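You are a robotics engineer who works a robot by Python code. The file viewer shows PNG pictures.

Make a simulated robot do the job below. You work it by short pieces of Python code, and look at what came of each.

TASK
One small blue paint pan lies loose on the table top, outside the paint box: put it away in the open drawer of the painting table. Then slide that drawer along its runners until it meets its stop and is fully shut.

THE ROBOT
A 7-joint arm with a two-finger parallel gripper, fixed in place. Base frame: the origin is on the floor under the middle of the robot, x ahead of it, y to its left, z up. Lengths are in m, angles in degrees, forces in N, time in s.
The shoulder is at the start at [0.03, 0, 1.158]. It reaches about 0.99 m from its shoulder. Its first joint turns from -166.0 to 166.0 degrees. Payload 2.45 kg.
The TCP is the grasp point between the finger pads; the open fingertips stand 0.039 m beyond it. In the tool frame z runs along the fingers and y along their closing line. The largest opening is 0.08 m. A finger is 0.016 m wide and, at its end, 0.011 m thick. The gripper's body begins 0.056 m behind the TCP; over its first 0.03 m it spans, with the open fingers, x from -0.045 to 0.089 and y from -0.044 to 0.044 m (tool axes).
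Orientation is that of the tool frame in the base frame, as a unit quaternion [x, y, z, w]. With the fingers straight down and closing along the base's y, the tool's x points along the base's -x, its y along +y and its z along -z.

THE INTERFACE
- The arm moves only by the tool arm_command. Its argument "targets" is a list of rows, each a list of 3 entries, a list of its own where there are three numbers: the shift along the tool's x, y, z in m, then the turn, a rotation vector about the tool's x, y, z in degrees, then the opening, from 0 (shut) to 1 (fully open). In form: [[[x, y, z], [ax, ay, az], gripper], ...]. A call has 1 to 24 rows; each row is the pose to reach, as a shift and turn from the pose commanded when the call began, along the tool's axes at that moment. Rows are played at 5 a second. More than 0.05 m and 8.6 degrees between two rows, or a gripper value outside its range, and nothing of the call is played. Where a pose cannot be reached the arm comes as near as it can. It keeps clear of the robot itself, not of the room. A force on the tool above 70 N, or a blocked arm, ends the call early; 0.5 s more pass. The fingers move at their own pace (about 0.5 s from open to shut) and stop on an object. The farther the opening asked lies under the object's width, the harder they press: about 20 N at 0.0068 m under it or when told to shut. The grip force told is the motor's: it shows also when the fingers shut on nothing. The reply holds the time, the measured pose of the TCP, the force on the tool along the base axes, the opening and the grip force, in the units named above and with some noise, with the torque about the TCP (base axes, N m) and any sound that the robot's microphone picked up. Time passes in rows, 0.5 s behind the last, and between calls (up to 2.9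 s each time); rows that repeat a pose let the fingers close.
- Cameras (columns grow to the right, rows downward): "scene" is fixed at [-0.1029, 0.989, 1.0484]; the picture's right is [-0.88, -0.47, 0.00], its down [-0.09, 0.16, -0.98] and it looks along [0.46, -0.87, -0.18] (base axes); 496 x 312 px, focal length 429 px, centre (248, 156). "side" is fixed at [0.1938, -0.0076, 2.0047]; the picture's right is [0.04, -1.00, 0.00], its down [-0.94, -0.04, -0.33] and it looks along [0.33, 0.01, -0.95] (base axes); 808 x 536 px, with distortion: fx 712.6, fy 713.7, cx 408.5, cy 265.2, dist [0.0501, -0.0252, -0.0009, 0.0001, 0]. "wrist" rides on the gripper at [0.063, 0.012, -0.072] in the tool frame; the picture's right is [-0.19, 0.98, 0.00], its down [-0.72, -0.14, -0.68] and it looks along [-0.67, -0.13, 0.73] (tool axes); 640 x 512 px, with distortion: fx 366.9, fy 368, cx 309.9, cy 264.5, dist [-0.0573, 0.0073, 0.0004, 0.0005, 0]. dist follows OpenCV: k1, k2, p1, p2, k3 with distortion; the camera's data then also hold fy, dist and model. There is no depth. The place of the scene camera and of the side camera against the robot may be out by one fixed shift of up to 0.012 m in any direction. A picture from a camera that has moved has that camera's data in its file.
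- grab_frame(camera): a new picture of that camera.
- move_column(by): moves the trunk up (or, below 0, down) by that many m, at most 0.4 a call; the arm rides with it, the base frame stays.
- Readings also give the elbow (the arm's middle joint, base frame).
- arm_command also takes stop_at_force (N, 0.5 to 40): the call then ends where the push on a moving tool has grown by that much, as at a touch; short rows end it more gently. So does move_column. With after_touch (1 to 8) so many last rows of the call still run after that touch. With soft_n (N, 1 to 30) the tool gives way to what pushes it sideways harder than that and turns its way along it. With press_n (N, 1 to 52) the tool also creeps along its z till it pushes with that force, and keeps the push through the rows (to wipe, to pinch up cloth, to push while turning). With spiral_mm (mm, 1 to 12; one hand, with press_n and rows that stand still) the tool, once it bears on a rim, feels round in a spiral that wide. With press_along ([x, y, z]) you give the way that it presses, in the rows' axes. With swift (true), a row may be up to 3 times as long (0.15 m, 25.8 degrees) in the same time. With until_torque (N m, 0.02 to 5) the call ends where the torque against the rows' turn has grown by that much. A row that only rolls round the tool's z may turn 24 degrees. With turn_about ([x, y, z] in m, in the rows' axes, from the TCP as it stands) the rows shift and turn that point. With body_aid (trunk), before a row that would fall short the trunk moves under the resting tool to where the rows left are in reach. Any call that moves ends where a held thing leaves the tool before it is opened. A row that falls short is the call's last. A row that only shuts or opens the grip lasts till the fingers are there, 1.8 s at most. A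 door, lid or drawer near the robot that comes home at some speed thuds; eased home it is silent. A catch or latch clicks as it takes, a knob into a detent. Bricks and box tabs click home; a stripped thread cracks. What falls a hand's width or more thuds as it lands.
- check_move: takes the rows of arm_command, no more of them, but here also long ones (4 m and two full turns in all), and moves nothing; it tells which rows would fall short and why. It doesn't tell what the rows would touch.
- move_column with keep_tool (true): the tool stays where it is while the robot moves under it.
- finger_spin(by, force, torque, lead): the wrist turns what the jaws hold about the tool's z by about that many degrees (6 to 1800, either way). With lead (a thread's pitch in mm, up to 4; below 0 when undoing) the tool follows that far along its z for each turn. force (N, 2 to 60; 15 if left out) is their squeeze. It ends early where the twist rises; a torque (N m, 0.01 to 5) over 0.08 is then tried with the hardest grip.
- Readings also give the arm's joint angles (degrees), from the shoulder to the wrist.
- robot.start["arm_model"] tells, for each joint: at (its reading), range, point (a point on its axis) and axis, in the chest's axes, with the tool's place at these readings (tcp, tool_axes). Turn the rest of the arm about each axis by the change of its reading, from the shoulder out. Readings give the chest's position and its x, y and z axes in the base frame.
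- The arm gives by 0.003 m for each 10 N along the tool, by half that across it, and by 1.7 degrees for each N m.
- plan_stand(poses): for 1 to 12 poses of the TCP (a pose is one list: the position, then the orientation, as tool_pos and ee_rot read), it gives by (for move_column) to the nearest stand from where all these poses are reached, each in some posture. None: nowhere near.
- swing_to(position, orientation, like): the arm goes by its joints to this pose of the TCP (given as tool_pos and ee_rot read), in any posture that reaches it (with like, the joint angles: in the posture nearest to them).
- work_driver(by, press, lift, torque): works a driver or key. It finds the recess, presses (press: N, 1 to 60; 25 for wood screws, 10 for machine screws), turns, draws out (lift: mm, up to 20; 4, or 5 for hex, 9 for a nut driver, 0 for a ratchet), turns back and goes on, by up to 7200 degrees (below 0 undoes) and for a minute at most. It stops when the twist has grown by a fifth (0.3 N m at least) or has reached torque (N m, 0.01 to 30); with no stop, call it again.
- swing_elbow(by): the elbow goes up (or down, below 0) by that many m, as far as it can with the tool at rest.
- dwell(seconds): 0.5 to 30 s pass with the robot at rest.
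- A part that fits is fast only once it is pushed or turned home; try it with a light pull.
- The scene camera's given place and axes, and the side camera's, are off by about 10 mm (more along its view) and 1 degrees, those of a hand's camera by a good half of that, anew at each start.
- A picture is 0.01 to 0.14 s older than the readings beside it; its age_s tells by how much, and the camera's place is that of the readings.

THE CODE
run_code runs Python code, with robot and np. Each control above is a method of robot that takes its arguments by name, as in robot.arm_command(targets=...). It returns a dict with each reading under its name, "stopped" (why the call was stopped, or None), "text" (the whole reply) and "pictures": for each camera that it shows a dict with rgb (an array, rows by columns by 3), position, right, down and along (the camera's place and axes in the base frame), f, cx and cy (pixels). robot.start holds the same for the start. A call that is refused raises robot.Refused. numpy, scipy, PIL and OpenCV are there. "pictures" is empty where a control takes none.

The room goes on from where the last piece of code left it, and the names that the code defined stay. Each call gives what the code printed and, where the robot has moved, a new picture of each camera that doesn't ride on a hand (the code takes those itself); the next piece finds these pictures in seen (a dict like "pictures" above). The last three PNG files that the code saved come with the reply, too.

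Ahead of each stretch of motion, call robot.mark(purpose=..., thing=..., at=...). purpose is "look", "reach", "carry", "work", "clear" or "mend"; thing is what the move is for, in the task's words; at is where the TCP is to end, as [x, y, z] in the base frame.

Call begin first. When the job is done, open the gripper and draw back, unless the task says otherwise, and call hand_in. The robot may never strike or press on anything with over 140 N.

Request:
begin()

```text
The code runs in /workdir/runs/start0.
clock: 0.0
tool_pos: [0.4965, -0.1087, 0.9643]
ee_rot: [0.0, 1.0, -0.001, 0.0]
force: [-0.2, 0.4, -0.4]
ft_torque: [0.0, 0.03, -0.01]
opening: 0.0801
gripper_force: 0.1
joint angles: [23.3, 34.2, 12.3, 116.6, -13.6, 30.6, -1.3]
elbow: [0.2707, -0.0953, 1.4694]
trunk travel left (down, up): [-0.187, 0.353]
chest position: [-0.0003, 0.0006, 1.1573]
chest axes: [[1.0, -0.0002, -0.0003], [0.0002, 1.0, 0.0], [0.0003, 0.0, 1.0]]
at 0 s; pictures: scene, side
```

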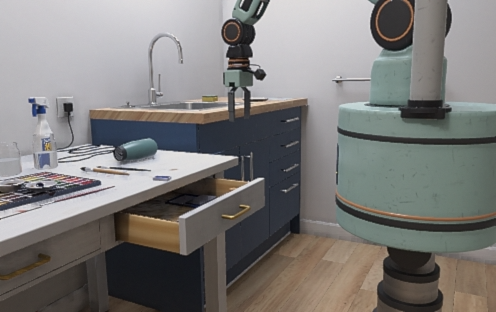

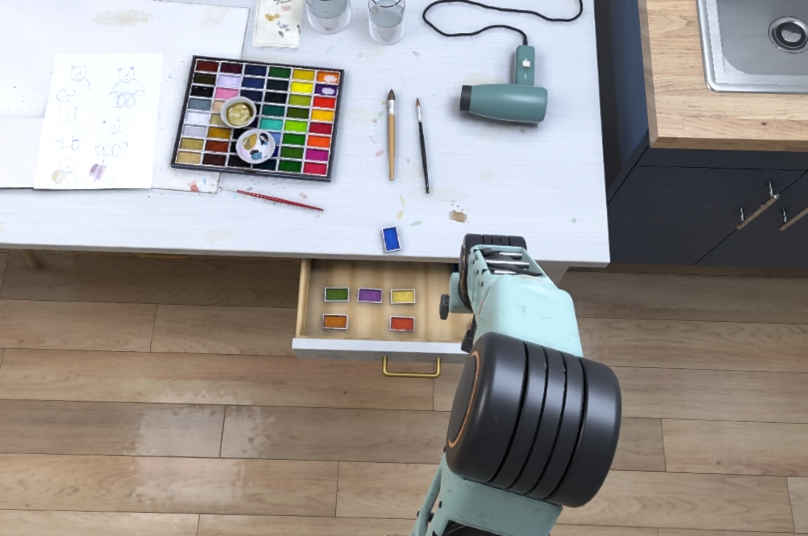

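```python
from PIL import Image
import cv2
print(robot.start.keys())
P=robot.start['pictures']
for k,v in P.items():
    print(k,{a:(b if a!='rgb' else b.shape) for a,b in v.items()})
print(robot.start['arm_model'])
def crop(rgb,box,s,name):
    im=Image.fromarray(rgb).crop(box); im=im.resize((im.width*s,im.height*s),Image.BICUBIC); im.save(name)
crop(P['side']['rgb'],(280,200,500,390),5,'a.png')
crop(P['scene']['rgb'],(90,130,290,270),6,'b.png')
w=robot.grab_frame(camera='wrist')
print(w.keys())
W=w['pictures']['wrist'] if 'pictures' in w else w
print({a:(b if a!='rgb' else b.shape) for a,b in W.items()})
Image.fromarray(W['rgb']).save('c.png')
```

```text
dict_keys(['stopped', 'text', 'clock', 'tool_pos', 'ee_rot', 'force', 'ft_torque', 'opening', 'gripper_force', 'joint angles', 'elbow', 'trunk travel left (down, up)', 'chest position', 'chest axes', 'pictures', 'arm_model'])
scene {'position': array([-0.1029,  0.989 ,  1.0484]), 'right': array([-0.8831, -0.4692,  0.    ]), 'down': array([-0.0857,  0.1612, -0.9832]), 'along': array([ 0.4613, -0.8683, -0.1826]), 'f': 428.6, 'cx': 248.0, 'cy': 156.0, 'age_s': 0.046, 'rgb': (312, 496, 3)}
wrist {'position': array([ 0.4337, -0.0979,  1.0365]), 'right': array([1.952e-01, 9.808e-01, 5.000e-04]), 'down': array([ 0.7184, -0.1432,  0.6808]), 'along': array([ 0.6678, -0.1325, -0.7325]), 'f': 366.9, 'cx': 309.9, 'cy': 264.5, 'fy': 368.0, 'dist': array([-0.0573,  0.0073,  0.0004,  0.0005,  0.    ]), 'model': 'radial', 'age_s': 0.045, 'rgb': (512, 640, 3)}
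side {'position': array([ 0.1938, -0.0076,  2.0047]), 'right': array([ 0.0373, -0.9993,  0.    ]), 'down': array([-0.9444, -0.0353, -0.3268]), 'along': array([ 0.3265,  0.0122, -0.9451]), 'f': 712.6, 'cx': 408.5, 'cy': 265.2, 'fy': 713.7, 'dist': array([ 0.0501, -0.0252, -0.0009,  0.0001,  0.    ]), 'model': 'radial', 'age_s': 0.047, 'rgb': (536, 808, 3)}
{'at': [23.3, 34.18, 12.27, 116.58, -13.6, 30.57, -1.32], 'range': [[-164.0, 164.0], [-84.0, 118.0], [-147.0, 147.0], [2.0, 147.0], [-164.0, 164.0], [-115.0, 115.0], [-172.0, 172.0]], 'point': [[0.0297, 0.0, -0.1728], [0.0296, 0.0, 0.0003], [0.0924, -0.027, 0.101], [0.2715, -0.095, 0.3142], [0.3653, -0.1065, 0.2306], [0.4948, -0.1096, 0.0114], [0.4948, -0.1096, -0.0586]], 'axis': [[0.0003, 0.0, -1.0], [0.3956, 0.9184, 0.0001], [0.5157, -0.2222, 0.8274], [0.225, 0.967, 0.1195], [0.5086, -0.012, -0.8609], [0.0232, 0.9997, -0.0002], [0.0002, -0.0002, -1.0]], 'slides': [False, False, False, False, False, False, False], 'tcp': [0.4948, -0.1096, -0.1922], 'tool_axes': [[-1.0, 0.0002, -0.0002], [0.0002, 1.0, -0.0002], [0.0002, -0.0002, -1.0]]}
dict_keys(['stopped', 'text', 'taken', 'pictures'])
{'position': array([ 0.4337, -0.0979,  1.0365]), 'right': array([1.952e-01, 9.808e-01, 5.000e-04]), 'down': array([ 0.7184, -0.1432,  0.6808]), 'along': array([ 0.6678, -0.1325, -0.7325]), 'f': 366.9, 'cx': 309.9, 'cy': 264.5, 'fy': 368.0, 'dist': array([-0.0573,  0.0073,  0.0004,  0.0005,  0.    ]), 'model': 'radial', 'age_s': 0.045, 'rgb': (512, 640, 3)}
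at 0 s; pictures: a.png, b.png, c.png
```

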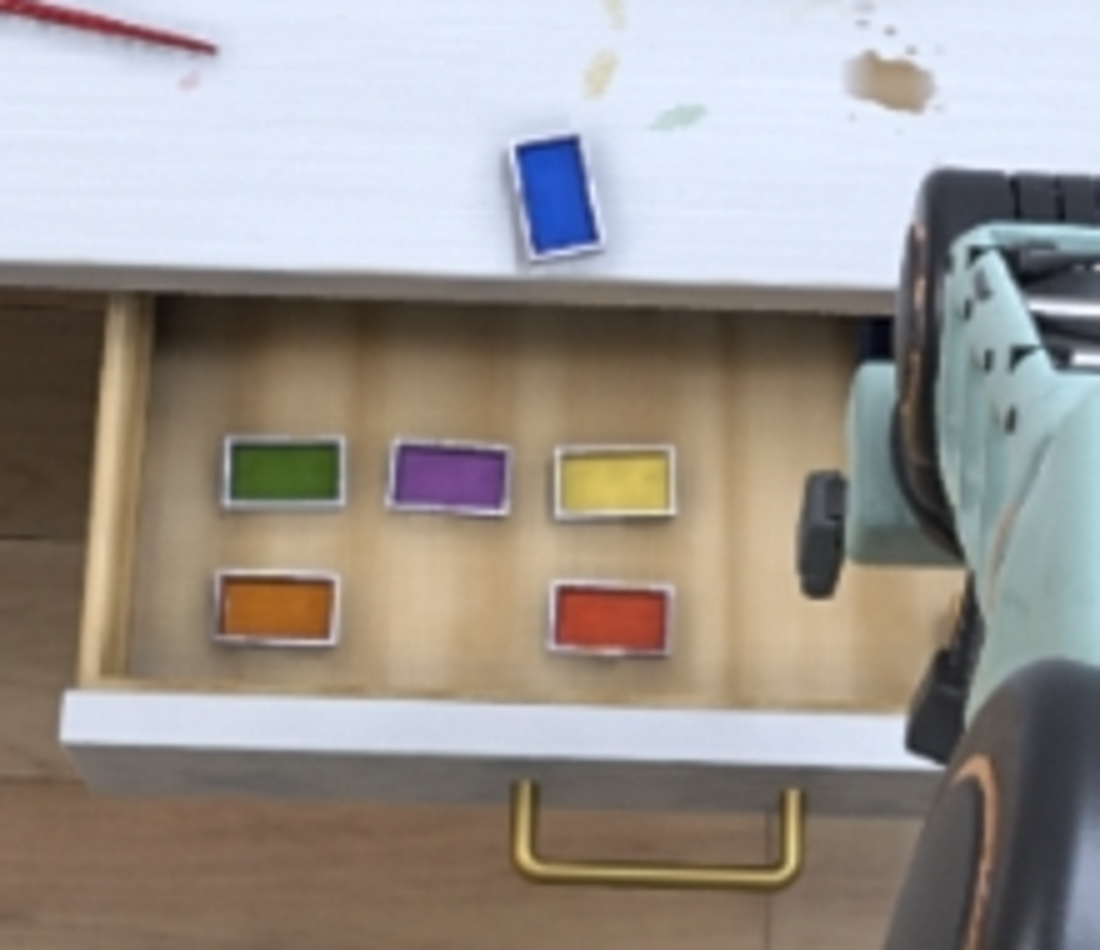

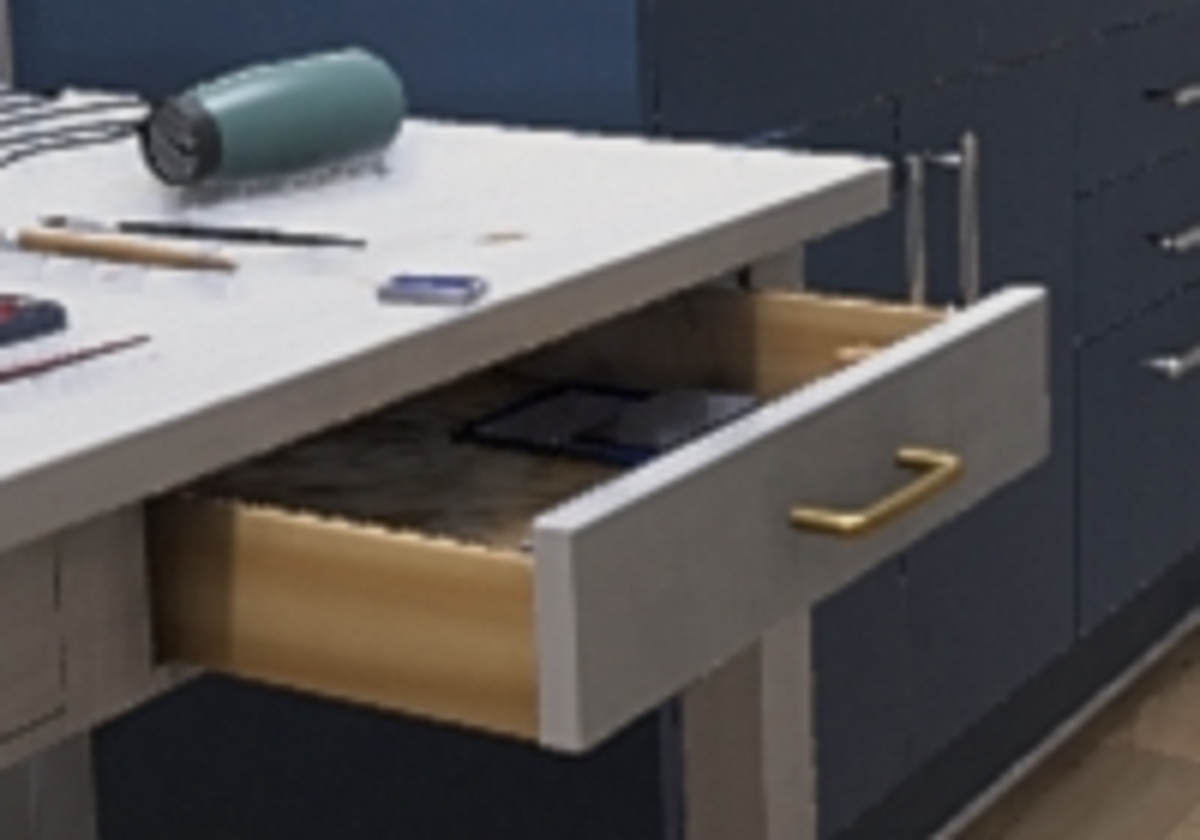

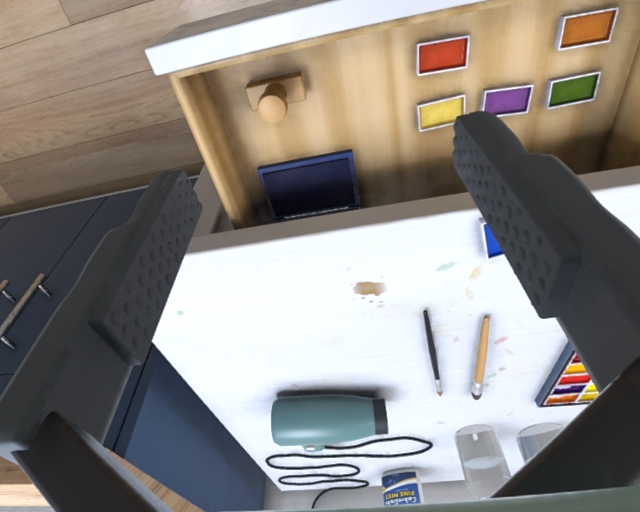

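```python
from scipy.spatial.transform import Rotation as Rot
def KD(c):
    K=np.array([[c['f'],0,c['cx']],[0,c.get('fy',c['f']),c['cy']],[0,0,1.]])
    return K,np.array(c.get('dist',np.zeros(5)),float)
def ray(c,u,v):
    K,D=KD(c)
    p=cv2.undistortPoints(np.array([[[u,v]]],float),K,D)[0,0]
    d=p[0]*np.array(c['right'])+p[1]*np.array(c['down'])+np.array(c['along'])
    return np.array(c['position'],float),d/np.linalg.norm(d)
def atz(c,u,v,z):
    o,d=ray(c,u,v); return o+d*(z-o[2])/d[2]
def tri(obs):
    A=np.zeros((3,3));b=np.zeros(3);R=[]
    for c,u,v in obs:
        o,d=ray(c,u,v);M=np.eye(3)-np.outer(d,d);A+=M;b+=M@o;R.append((o,M))
    p=np.linalg.solve(A,b)
    return p.round(4),[round(float(np.linalg.norm(M@(p-o))),4) for o,M in R]
def proj(c,p):
    K,D=KD(c);R=np.array([c['right'],c['down'],c['along']])
    q=R@(np.array(p)-c['position'])
    return cv2.projectPoints(q.reshape(1,1,3),np.zeros(3),np.zeros(3),K,D)[0].ravel()
S,C,W0=P['side'],P['scene'],W
a=lambda x,y:(S,280+x/5-.5,200+y/5-.5)
b=lambda x,y:(C,90+x/6-.5,130+y/6-.5)
print('pan',tri([a(556,196),b(432,283)]))
print('table corner',tri([(S,609,262),b(890,162)]))
print('drawer front L outer top',tri([a(60,740),b(575,532)]))
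print('drawer front L inner top',tri([a(65,690),b(535,521)]))
print('drawer front R outer top',tri([(W0,145,49),b(1046,290)]))
print('drawer front R inner top',tri([(W0,156,75),b(1010,287)]))
print('handle L',tri([a(525,870),b(850,523)]))
print('handle R',tri([a(792,877),b(955,462)]))
print('stain',tri([a(890,82),b(503,237),(W0,368,288.5)]),tri([a(890,82),(W0,368,288.5)]))
print('black brush end',tri([(S,427.5,193),b(365,243),(W0,425,309)]),tri([(S,427.5,193),(W0,425,309)]))
for n,s_,w_ in [('red',(611,618),(443,55)),('yellow',(615,483),(441.5,112)),('purple',(450,478),(507,101)),('green',(285,472),(573,89.5)),('orange',(277,608),(587,28))]:
    print(n,tri([a(*s_),(W0,*w_)]))
crop(W0['rgb'],(130,0,400,260),4,'a.png')
crop(W0['rgb'],(380,0,640,280),4,'b.png')
```

```text
pan (array([0.6761, 0.0453, 0.7645]), [0.0032, 0.0032])
table corner (array([ 0.6493, -0.3589,  0.7589]), [0.0055, 0.0055])
drawer front L outer top (array([0.4705, 0.217 , 0.7249]), [0.0012, 0.0012])
drawer front L inner top (array([0.4891, 0.2168, 0.7263]), [0.0016, 0.0016])
drawer front R outer top (array([ 0.4786, -0.2301,  0.7266]), [0.0073, 0.0073])
drawer front R inner top (array([ 0.4991, -0.2303,  0.7256]), [0.0084, 0.0084])
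handle L (array([0.4409, 0.0487, 0.6825]), [0.0056, 0.0056])
handle R (array([ 0.4416, -0.0511,  0.6832]), [0.0053, 0.0053])
stain (array([ 0.7336, -0.0854,  0.7564]), [0.0073, 0.0043, 0.0075]) (array([ 0.7234, -0.0863,  0.7678]), [0.0063, 0.0063])
black brush end (array([ 0.7772, -0.0253,  0.7601]), [0.0063, 0.0038, 0.0058]) (array([ 0.7695, -0.0272,  0.7674]), [0.0051, 0.0051])
red (array([0.5511, 0.0192, 0.618 ]), [0.0012, 0.0012])
yellow (array([0.607 , 0.0186, 0.6245]), [0.0029, 0.0029])
purple (array([0.6032, 0.0851, 0.6351]), [0.0025, 0.0025])
green (array([0.6012, 0.1511, 0.64  ]), [0.0018, 0.0018])
orange (array([0.5446, 0.1508, 0.6386]), [0.0007, 0.0007])
at 0 s; pictures: a.png, b.png
```

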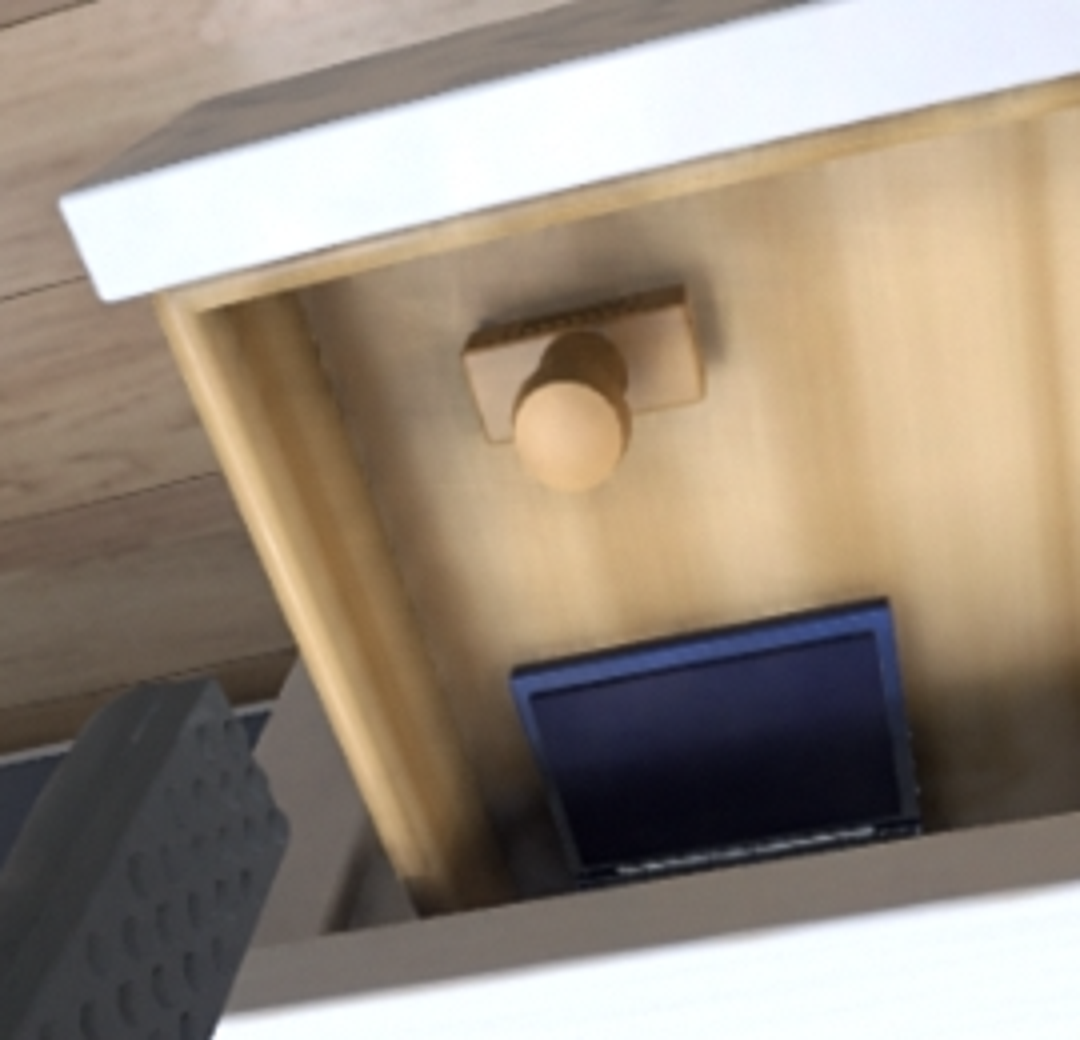

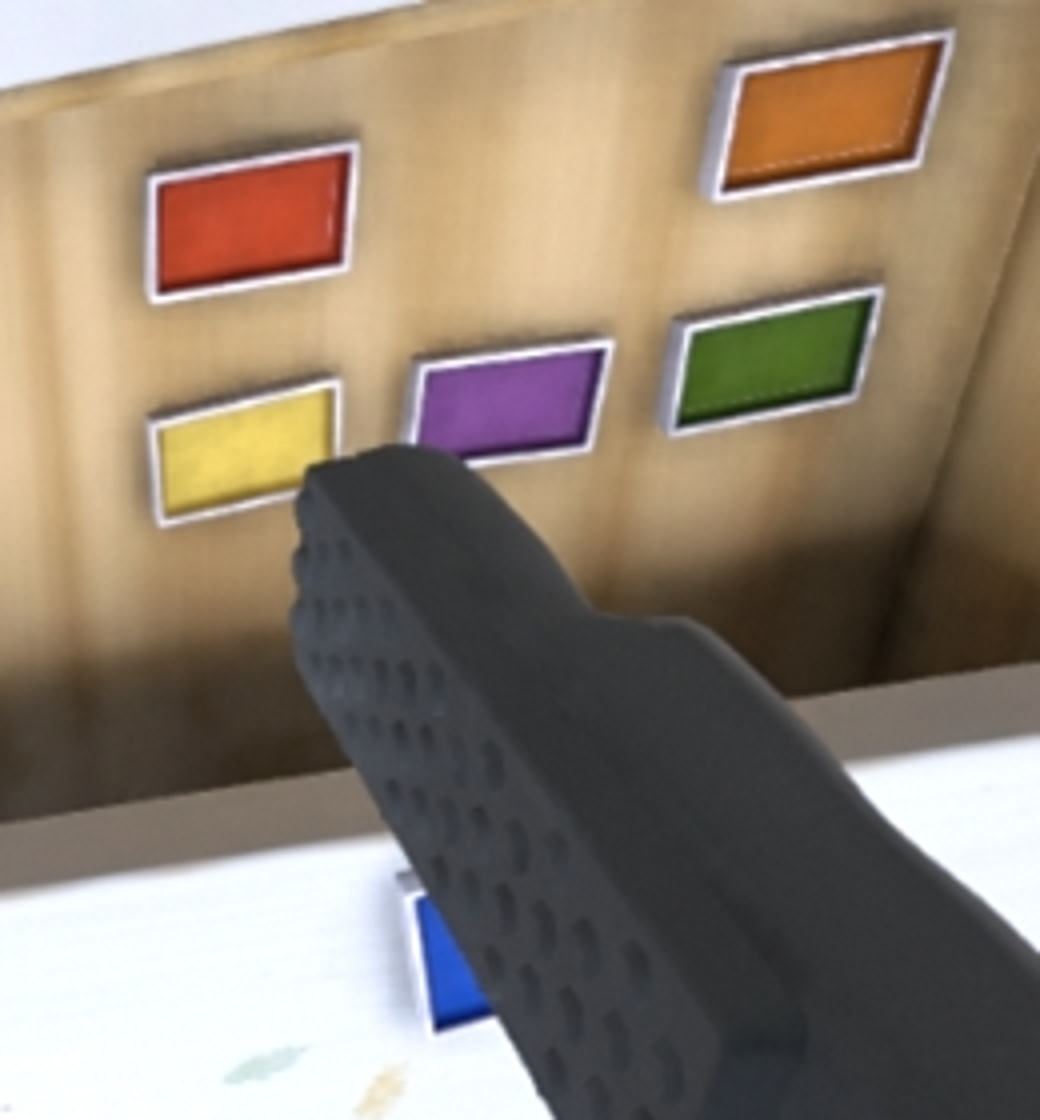

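```python
cs=np.array([atz(*a(*p),0.765) for p in [(509,141),(583,129),(604,247),(530,260)]])
print(cs.round(4),cs.mean(0))
L=(cs[0]-cs[3]+cs[1]-cs[2])/2;Wd=(cs[0]-cs[1]+cs[3]-cs[2])/2
print(np.linalg.norm(L),np.degrees(np.arctan2(L[1],L[0])),np.linalg.norm(Wd),np.degrees(np.arctan2(Wd[1],Wd[0])))
print('edge',atz(S,0,243,0.755),atz(S,609,262,0.755))
print('front',atz(*a(60,740),.725),atz(*a(930,769),.725))
print('wrist pan corners',atz(W0,380+404/4-.5,893/4-.5,0.765),atz(W0,380+430/4-.5,1035/4-.5,0.765))
print('wrist edge',atz(W0,186,255,0.755),atz(W0,639,183,0.755))
crop(C['rgb'],(200,10,290,135),8,'a.png')
R0=Rot.from_quat([0,1,0,0])
def ori(yaw,pitch=0): return Rot.from_euler('z',yaw,degrees=True)*Rot.from_euler('y',pitch,degrees=True)*R0
cmd={'p':np.array(robot.start['tool_pos']),'R':Rot.from_quat(robot.start['ee_rot']),'g':1.0}
def rows_of(poses):
    return [[list(map(float,cmd['R'].inv().apply(p-cmd['p']))),list(map(float,(cmd['R'].inv()*R).as_rotvec(degrees=True))),float(g)] for p,R,g in poses]
def path(p,R,g,n,via=None,ease=True):
    out=[];rv=(cmd['R'].inv()*R).as_rotvec();pts=[cmd['p']]+[np.array(v,float) for v in (via or [])]+[np.array(p,float)]
    for i in range(1,n+1):
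        t=i/n;s=(1-np.cos(np.pi*t))/2 if ease else t
        q=list(pts)
        while len(q)>1:q=[(1-s)*q[j]+s*q[j+1] for j in range(len(q)-1)]
        out.append((q[0],cmd['R']*Rot.from_rotvec(rv*s),cmd['g']+(g-cmd['g'])*s))
    return out
def go(poses,**k):
    r=robot.arm_command(targets=rows_of(poses),**k)
    if r['stopped'] is None:
        cmd.update(p=poses[-1][0],R=poses[-1][1],g=poses[-1][2])
    else:
        cmd.update(p=np.array(r['tool_pos']),R=Rot.from_quat(r['ee_rot']),g=poses[-1][2])
    print(r['text']);return r
ps=path([0.674,0.043,0.862],ori(8),0.65,10,via=[[0.65,0.03,0.95]])
print(robot.check_move(targets=rows_of(ps))['text'])
print(robot.plan_stand(poses=[[0.674,0.043,0.797,*ori(8).as_quat()],[0.547,0.085,0.67,*ori(90).as_quat()],[0.40,0.0,0.71,*ori(90).as_quat()],[0.62,0.0,0.71,*ori(90).as_quat()]]))
```

```text
[[0.6944 0.0621 0.765 ]
 [0.7002 0.0346 0.765 ]
 [0.6534 0.0248 0.765 ]
 [0.6473 0.052  0.765 ]] [0.6738293  0.04337978 0.765     ]
0.047995159661350976 11.989782629079041 0.02800443133605971 102.40216782055332
edge [0.6402963  0.76556683 0.755     ] [ 0.64552909 -0.36215289  0.755     ]
front [0.46939111 0.2162829  0.725     ] [ 0.4703923  -0.10112316  0.725     ]
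wrist pan corners [0.66049328 0.01791284 0.765     ] [0.70766599 0.02960805 0.765     ]
wrist edge [ 0.65229102 -0.27134284  0.755     ] [0.6499969  0.16230365 0.755     ]
every row is in reach
{'stopped': None, 'text': 'by: -0.1', 'by': -0.1, 'pictures': {}}
at 0 s; pictures: scene, side, a.png
```

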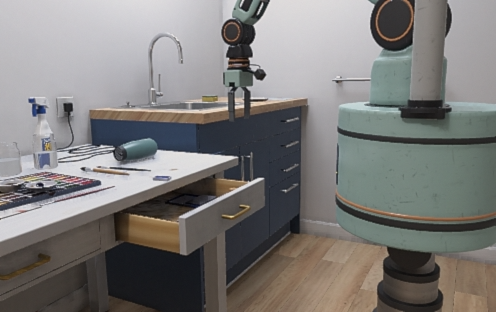

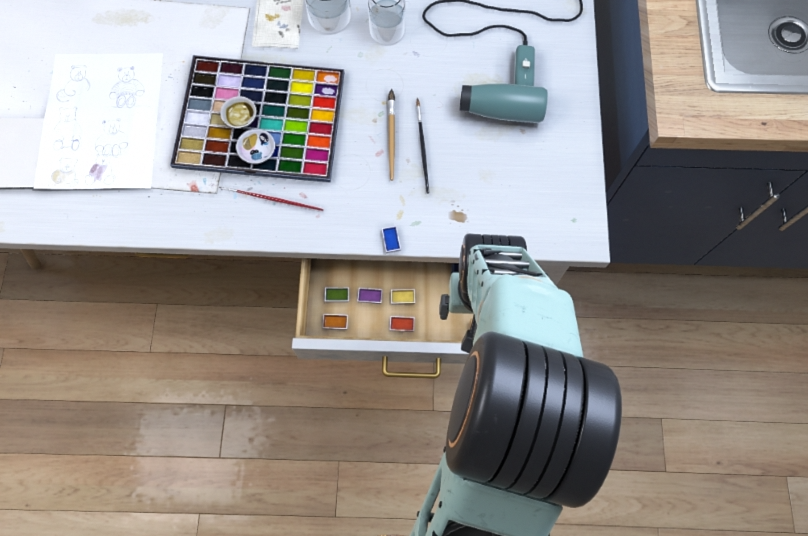

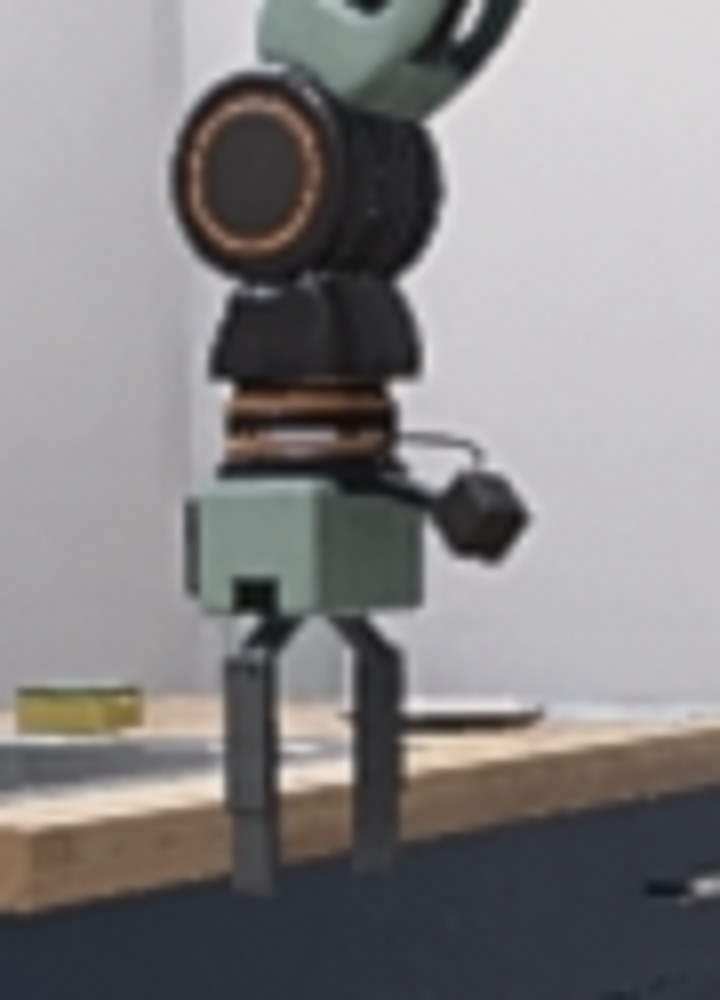

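```python
def ori2(yaw,tilt): return Rot.from_euler('y',-tilt,degrees=True)*Rot.from_euler('z',yaw,degrees=True)*R0
print(ori2(90,50).as_matrix().round(2))
T={'pick':([0.678,0.043,0.797],ori(12)),'place':([0.547,0.085,0.66],ori(90)),'h0':([0.40,0.0,0.72],ori2(90,50)),'h0b':([0.40,0.0,0.72],ori2(90,40)),'h1':([0.63,0.0,0.703],ori2(90,50)),'p0':([0.40,0.0,0.71],ori2(0,50))}
for k,(p,R) in T.items():
    print(k,robot.plan_stand(poses=[[*p,*map(float,R.as_quat())]])['text'])
print(robot.plan_stand(poses=[[*p,*map(float,R.as_quat())] for p,R in T.values()])['text'])
seq=[([0.678,0.043,0.86],ori(12)),T['pick'],([0.66,0.05,0.85],ori(20)),([0.547,0.085,0.82],ori(90)),T['place'],([0.547,0.085,0.81],ori(90)),([0.42,0.0,0.79],ori2(90,40)),T['h0'],T['h1']]
print(robot.check_move(targets=rows_of([(np.array(p),R,0.5) for p,R in seq]))['text'])
# apron recess
def aty(c,u,v,y):
    o,d=ray(c,u,v); return o+d*(y-o[1])/d[1]
print('apron',aty(*b(146,505),0.205),aty(*b(156,660),0.205),'front',aty(*b(540,745),0.217),aty(*b(582,752),0.217))
crop(C['rgb'],(0,180,200,312),6,'a.png')
```

```text
[[-0.   -0.64  0.77]
 [-1.    0.   -0.  ]
 [-0.   -0.77 -0.64]]
pick by: -0.1
place by: 0.0
h0 by: 0.0
h0b by: 0.0
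h1 by: 0.0
p0 by: 0.0
by: 0.0
every row is in reach
apron [0.7107633 0.205     0.695594 ] [0.71029944 0.205      0.62441469] front [0.49189265 0.217      0.63346554] [0.47145331 0.217      0.6346851 ]
at 0 s; pictures: scene, side, a.png
```

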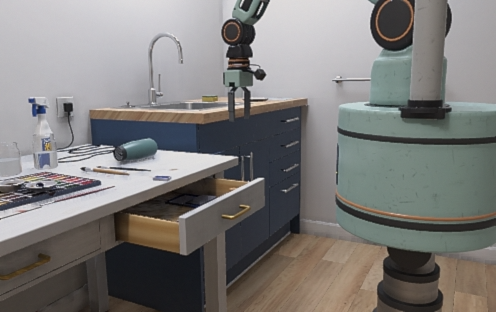

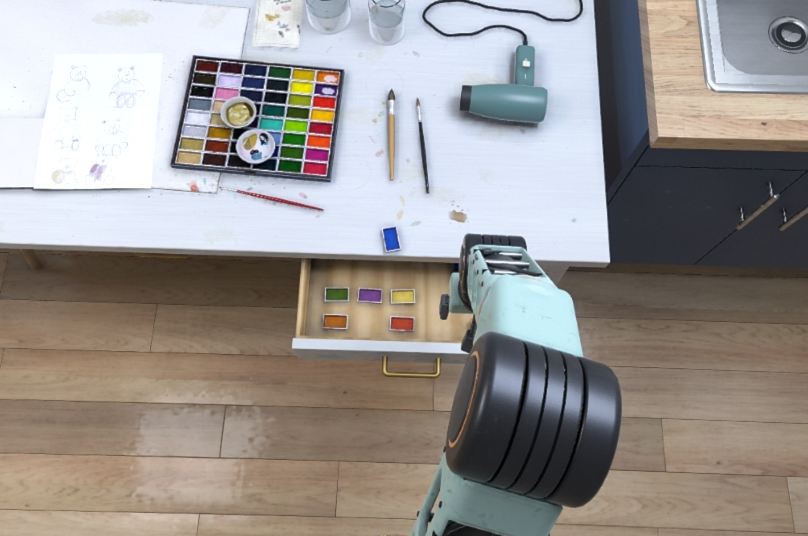

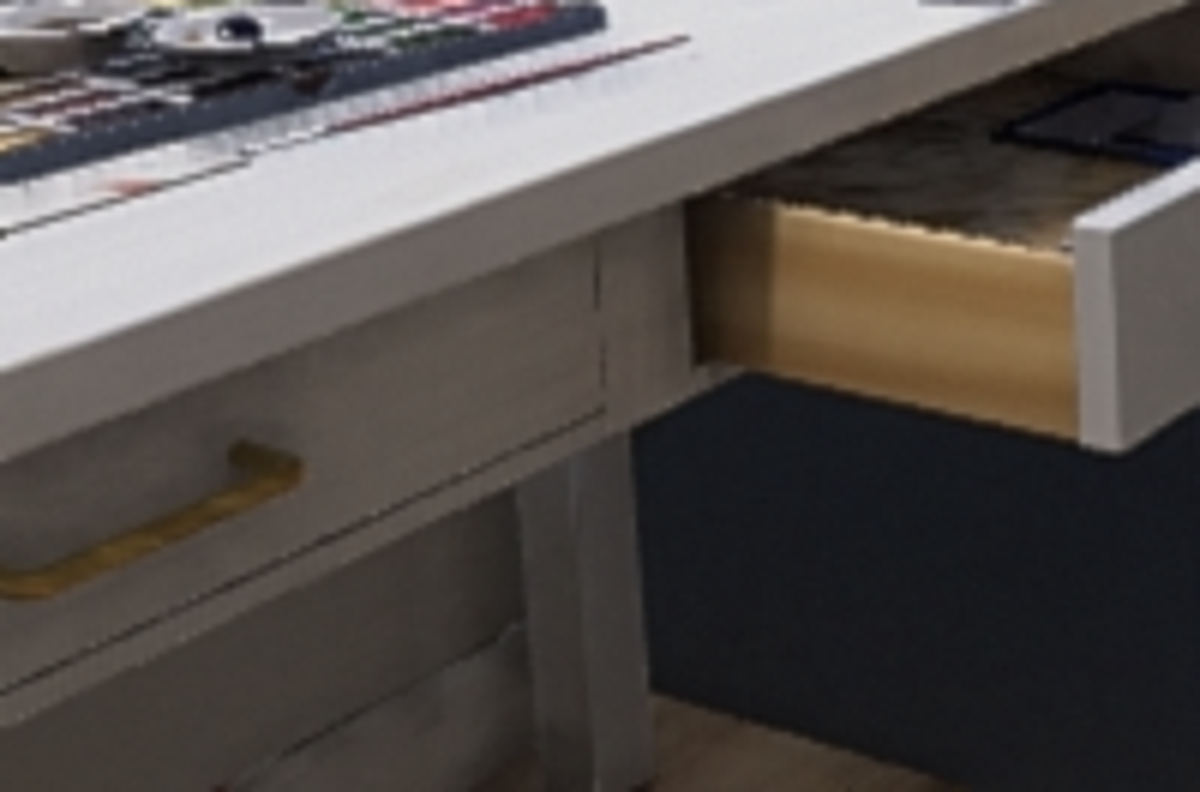

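```python
robot.mark(purpose='reach',thing='small blue paint pan',at=[0.678,0.042,0.797])
r=go(path([0.678,0.042,0.845],ori(12),0.62,11,via=[[0.665,0.032,0.95]]))
W1=robot.grab_frame(camera='wrist')['pictures']['wrist']
crop(W1['rgb'],(0,0,640,512),2,'a.png')
print({k:v for k,v in W1.items() if k!='rgb'})
```

```text
clock: 2.9
tool_pos: [0.678, 0.0418, 0.8456]
ee_rot: [-0.103, 0.995, 0.0, -0.002]
force: [-0.6, -0.4, -1.1]
ft_torque: [0.01, 0.02, 0.0]
opening: 0.0491
gripper_force: 0.1
joint angles: [3.6, 63.2, 12.1, 77.4, -16.5, 41.3, 2.6]
elbow: [0.4073, -0.0173, 1.3056]
joints allow a turn about the tool's z of: [210.0, -200.0]
trunk travel left (down, up): [-0.187, 0.353]
chest position: [-0.0003, 0.0006, 1.1573]
chest axes: [[1.0, -0.0002, -0.0004], [0.0002, 1.0, 0.0], [0.0004, 0.0, 1.0]]
{'position': array([0.6155, 0.0413, 0.9173]), 'right': array([-0.0095,  0.9999, -0.001 ]), 'down': array([0.7344, 0.0077, 0.6787]), 'along': array([ 0.6787,  0.0058, -0.7344]), 'f': 366.9, 'cx': 309.9, 'cy': 264.5, 'fy': 368.0, 'dist': array([-0.0573,  0.0073,  0.0004,  0.0005,  0.    ]), 'model': 'radial', 'age_s': 0.024}
at 3 s; pictures: scene, side, a.png
```

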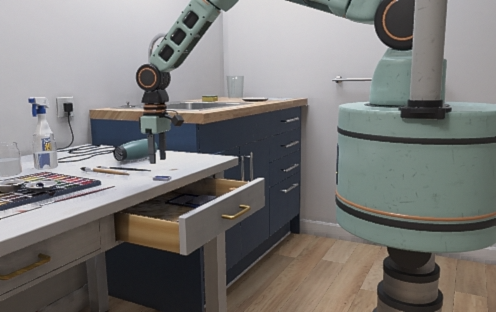

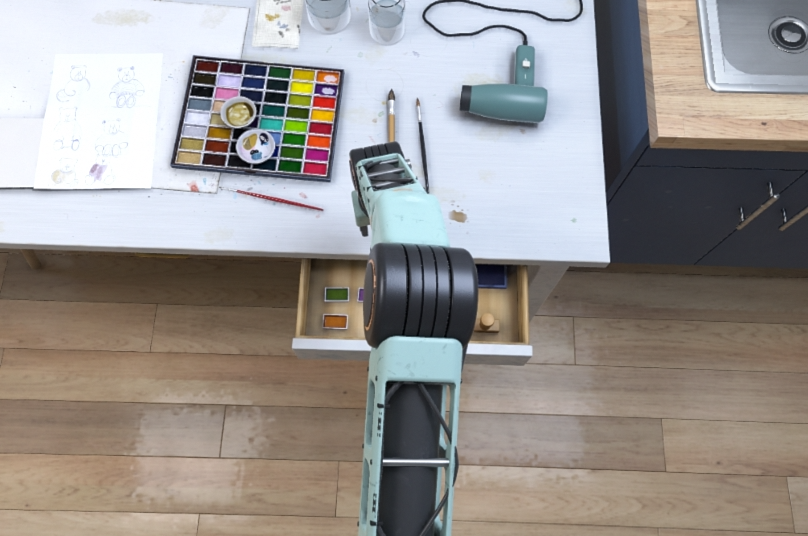

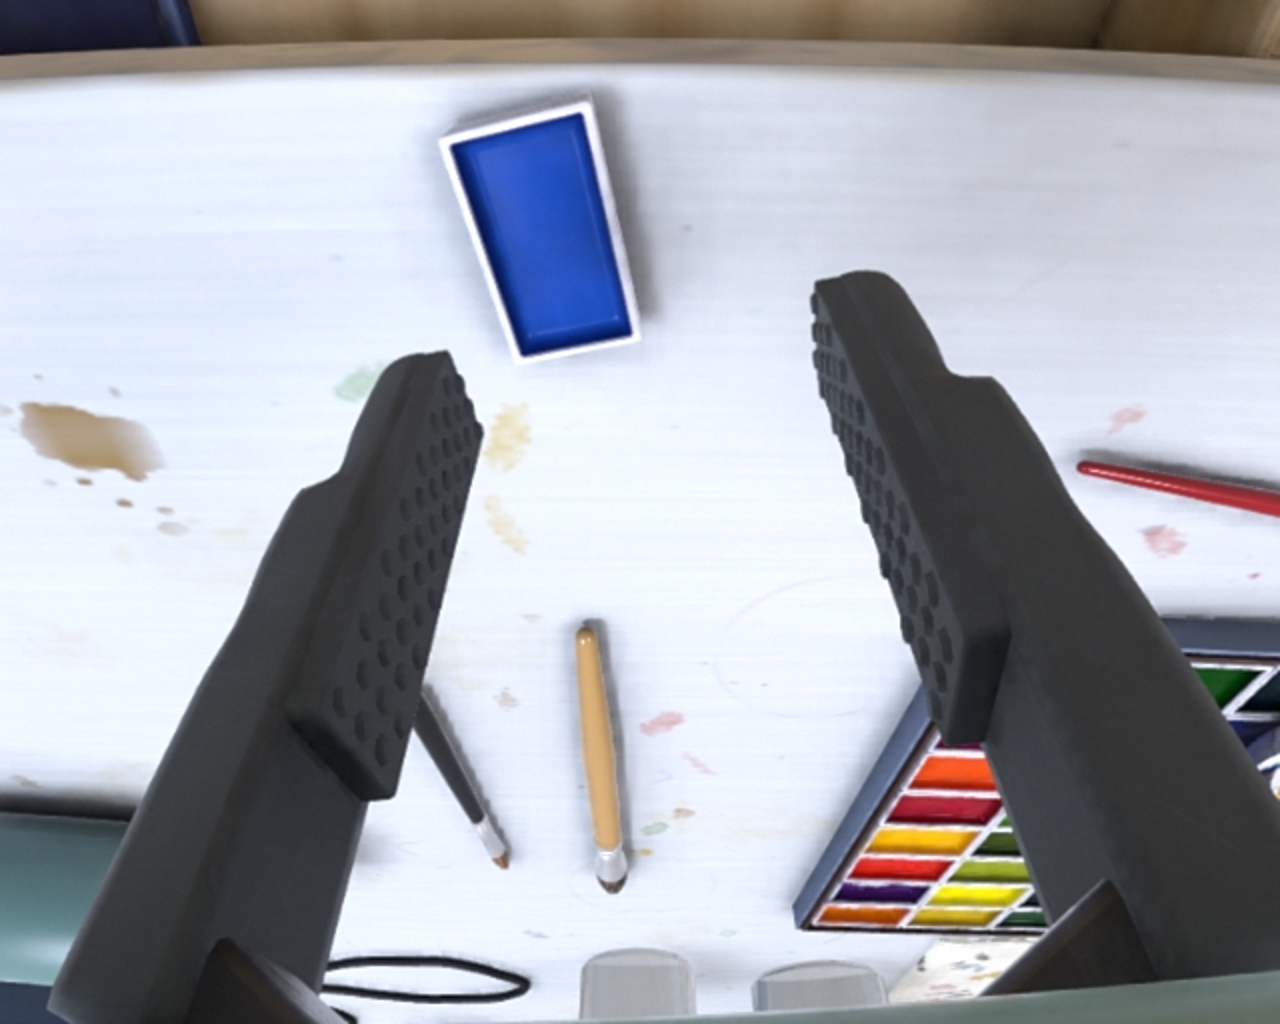

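```python
r1=r
w1=lambda x,y:(W1,x/2-.5,y/2-.5)
print('c near R',tri([w1(438,141),(W0,380+404/4-.5,893/4-.5)]))
print('c far R',tri([w1(517,364),(W0,380+430/4-.5,1035/4-.5)]))
print('stain',tri([w1(90,440),(W0,368,288.5)]))
print('yellow stain',tri([w1(508,438),(W0,475,273)]))
print('brush end',tri([w1(585,628),(W0,486.5,316)]))
for z in (0.755,0.76,0.765,0.77):
    cs=np.array([atz(*w1(*p),z) for p in [(640,340),(517,364),(438,141),(591,100)]])
    L=(cs[0]-cs[3]+cs[1]-cs[2])/2;Wd=(cs[0]-cs[1]+cs[3]-cs[2])/2
    print(z,cs.mean(0).round(4),np.linalg.norm(L).round(4),np.degrees(np.arctan2(L[1],L[0])).round(1),np.linalg.norm(Wd).round(4),np.degrees(np.arctan2(Wd[1],Wd[0])).round(1))
def tool2base(r,q): return np.array(r['tool_pos'])+Rot.from_quat(r['ee_rot']).apply(q)
for rr,Wc in ((robot.start,W0),(r1,W1)):
  for sx in (1,-1):
    for sy in (-1,1):
        print(sx,sy,(proj(Wc,tool2base(rr,[sx*.008,sy*rr['opening']/2,.039]))+.5)*2)
crop(W0['rgb'],(0,0,640,512),2,'a.png')
crop(seen['scene']['rgb'],(125,105,205,195),12,'b.png')
for sy in (-1,1): print((proj(C,tool2base(r1,[0,sy*.03,.039]))+.5-[125,105])*12,(proj(C,tool2base(robot.start,[0,sy*.045,.039]))+.5-[200,10])*8)
```

```text
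c near R (array([0.6498, 0.0108, 0.7797]), [0.0016, 0.0016])
c far R (array([0.6922, 0.0211, 0.7822]), [0.0015, 0.0015])
stain (array([ 0.7225, -0.0925,  0.7697]), [0.0002, 0.0002])
yellow stain (array([0.7174, 0.0156, 0.7744]), [0.0006, 0.0006])
brush end (array([0.7793, 0.0324, 0.782 ]), [0.0004, 0.0004])
0.755 [0.6798 0.0256 0.755 ] 0.0535 12.5 0.0319 103.2
0.76 [0.6778 0.0261 0.76  ] 0.0519 12.5 0.0309 103.2
0.765 [0.6759 0.0265 0.765 ] 0.0502 12.5 0.0299 103.2
0.77 [0.6739 0.027  0.77  ] 0.0486 12.5 0.0289 103.2
1 -1 [391.72260702 360.55823851]
1 1 [869.61626303 272.23950823]
-1 -1 [425.81023051 435.45499548]
-1 1 [867.44892316 360.36093162]
1 -1 [467.11324784 340.08433067]
1 1 [763.29608333 285.18305524]
-1 -1 [496.32962238 418.51671181]
-1 1 [769.79946369 372.10208677]
[512.0856612  670.81427192] [406.21961254 867.57829713]
[394.54887001 718.35539172] [288.0389795  889.48218829]
at 3 s; pictures: a.png, b.png
```

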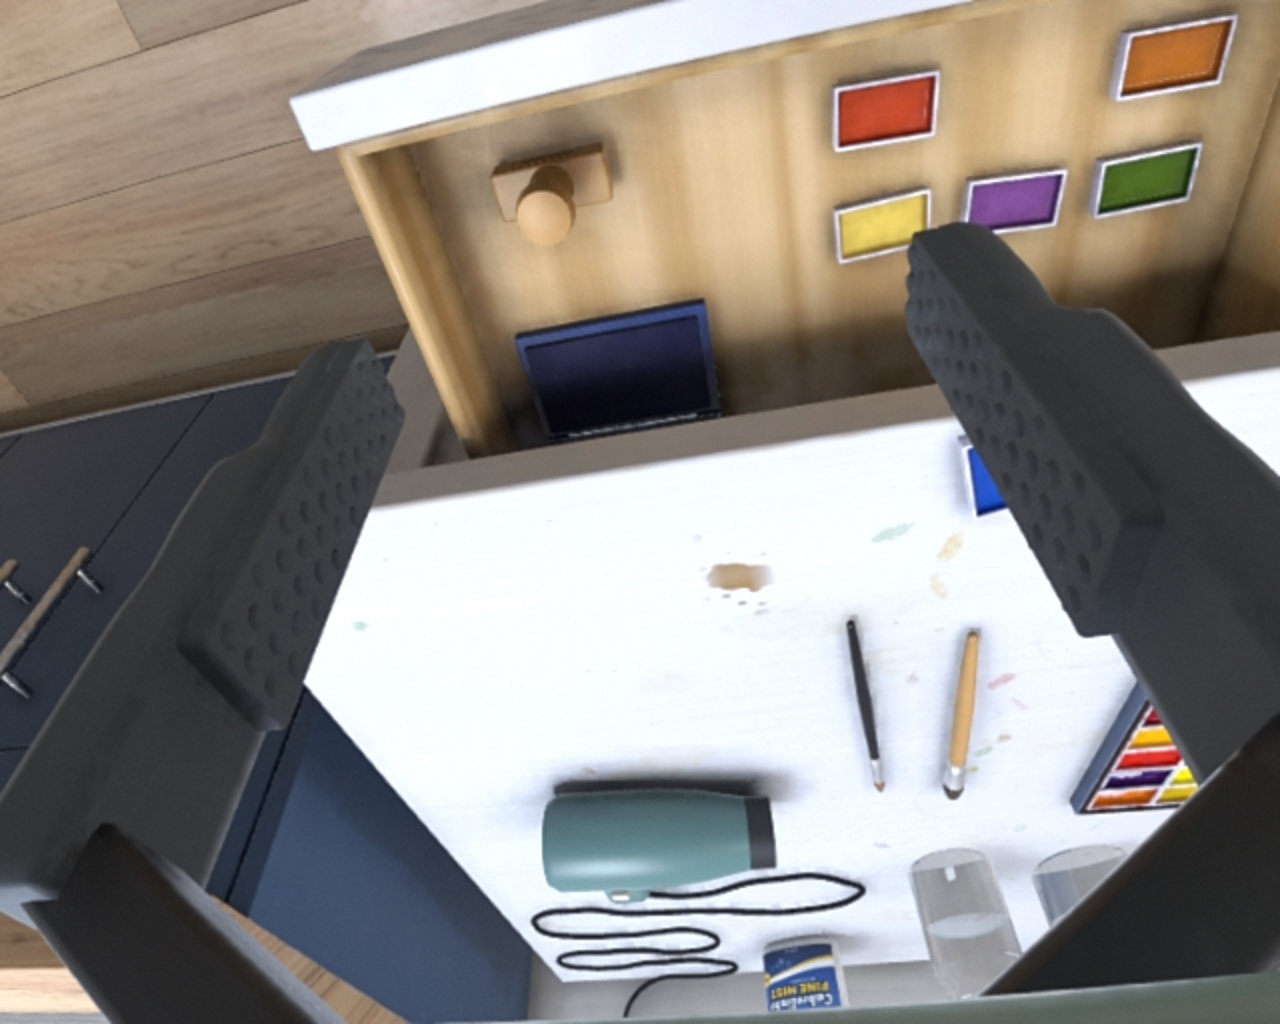

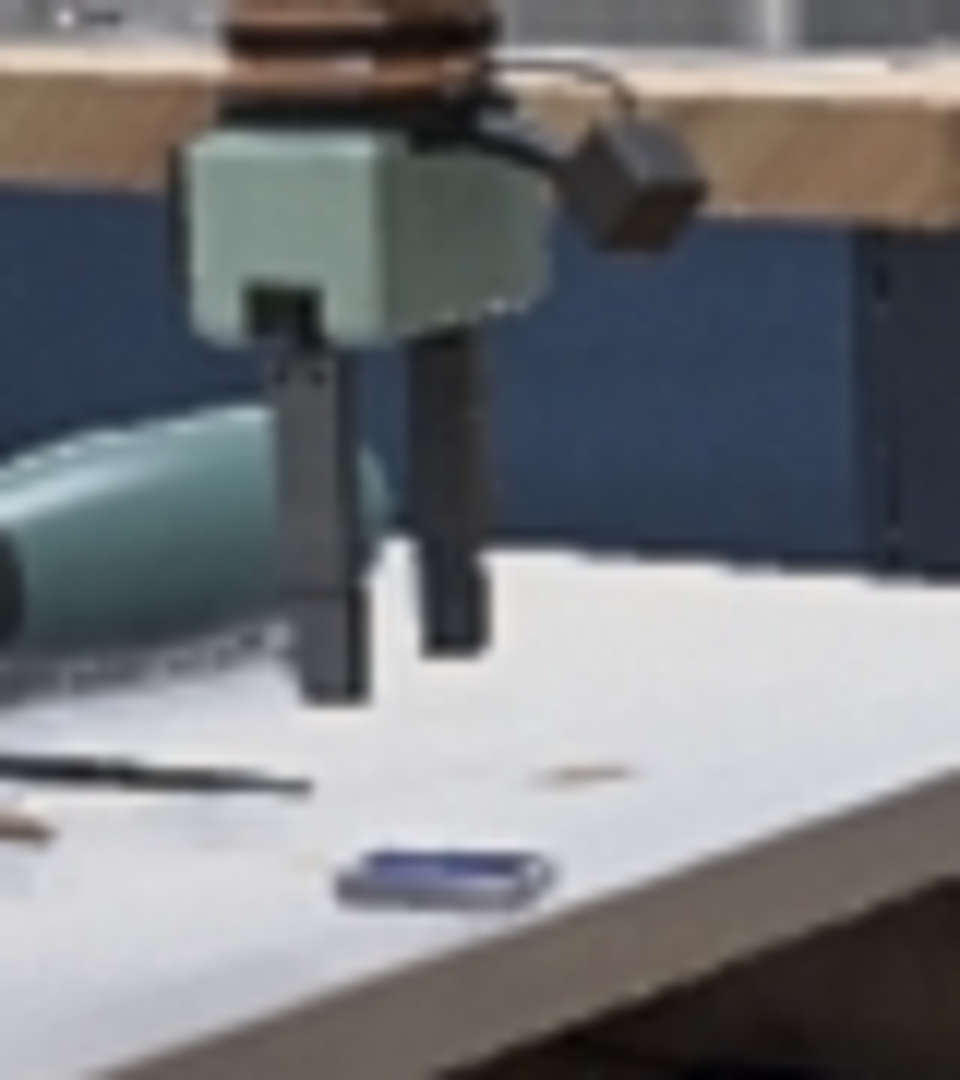

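```python
C1=seen['scene'];S1=seen['side']
def grid(items,name,s=8,h=20):
    ims=[]
    for rgb,u,v in items:
        u0,v0=int(round(u))-h,int(round(v))-h
        im=np.array(Image.fromarray(rgb).crop((u0,v0,u0+2*h,v0+2*h)).resize((2*h*s,2*h*s),Image.BICUBIC))
        im=(255*(im/255.)**0.7).astype(np.uint8)
        cv2.drawMarker(im,(int((u-u0+.5)*s),int((v-v0+.5)*s)),(255,0,0),cv2.MARKER_CROSS,12,1)
        cv2.putText(im,f'{u:.1f},{v:.1f}',(3,14),0,.5,(255,0,0),1);im[:,-1]=0;im[-1]=0;ims.append(im)
    while len(ims)%4:ims.append(np.zeros_like(ims[0]))
    Image.fromarray(np.vstack([np.hstack(ims[i:i+4]) for i in range(0,len(ims),4)])).save(name)
h2=lambda x,y:(x/2-.5,y/2-.5)
F0=[(366,340),(404,412),(914,233),(908,330),(180,645),(275,728),(1130,518),(1080,635)]
F1=[(447,352),(483,432),(815,282),(818,380),(288,715),(393,797),(965,632),(948,742)]
grid([(W0['rgb'],*h2(*p)) for p in F0]+[(W1['rgb'],*h2(*p)) for p in F1],'a.png',s=4,h=40)
def bright(rgb,g=.55):return (255*(rgb/255.)**g).astype(np.uint8)
crop(bright(W1['rgb']),(110,120,560,420),3,'b.png')
for rr,o,s in ((robot.start,[200,10],8),(r1,[125,105],12)):
    print([((proj(C,tool2base(rr,[sx*.03,.044,-.056]))+.5-o)*s).round() for sx in (-1,1)])
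```

```text
[array([214., 617.]), array([363., 618.])]
[array([229., 316.]), array([467., 324.])]
at 3 s; pictures: a.png, b.png
```

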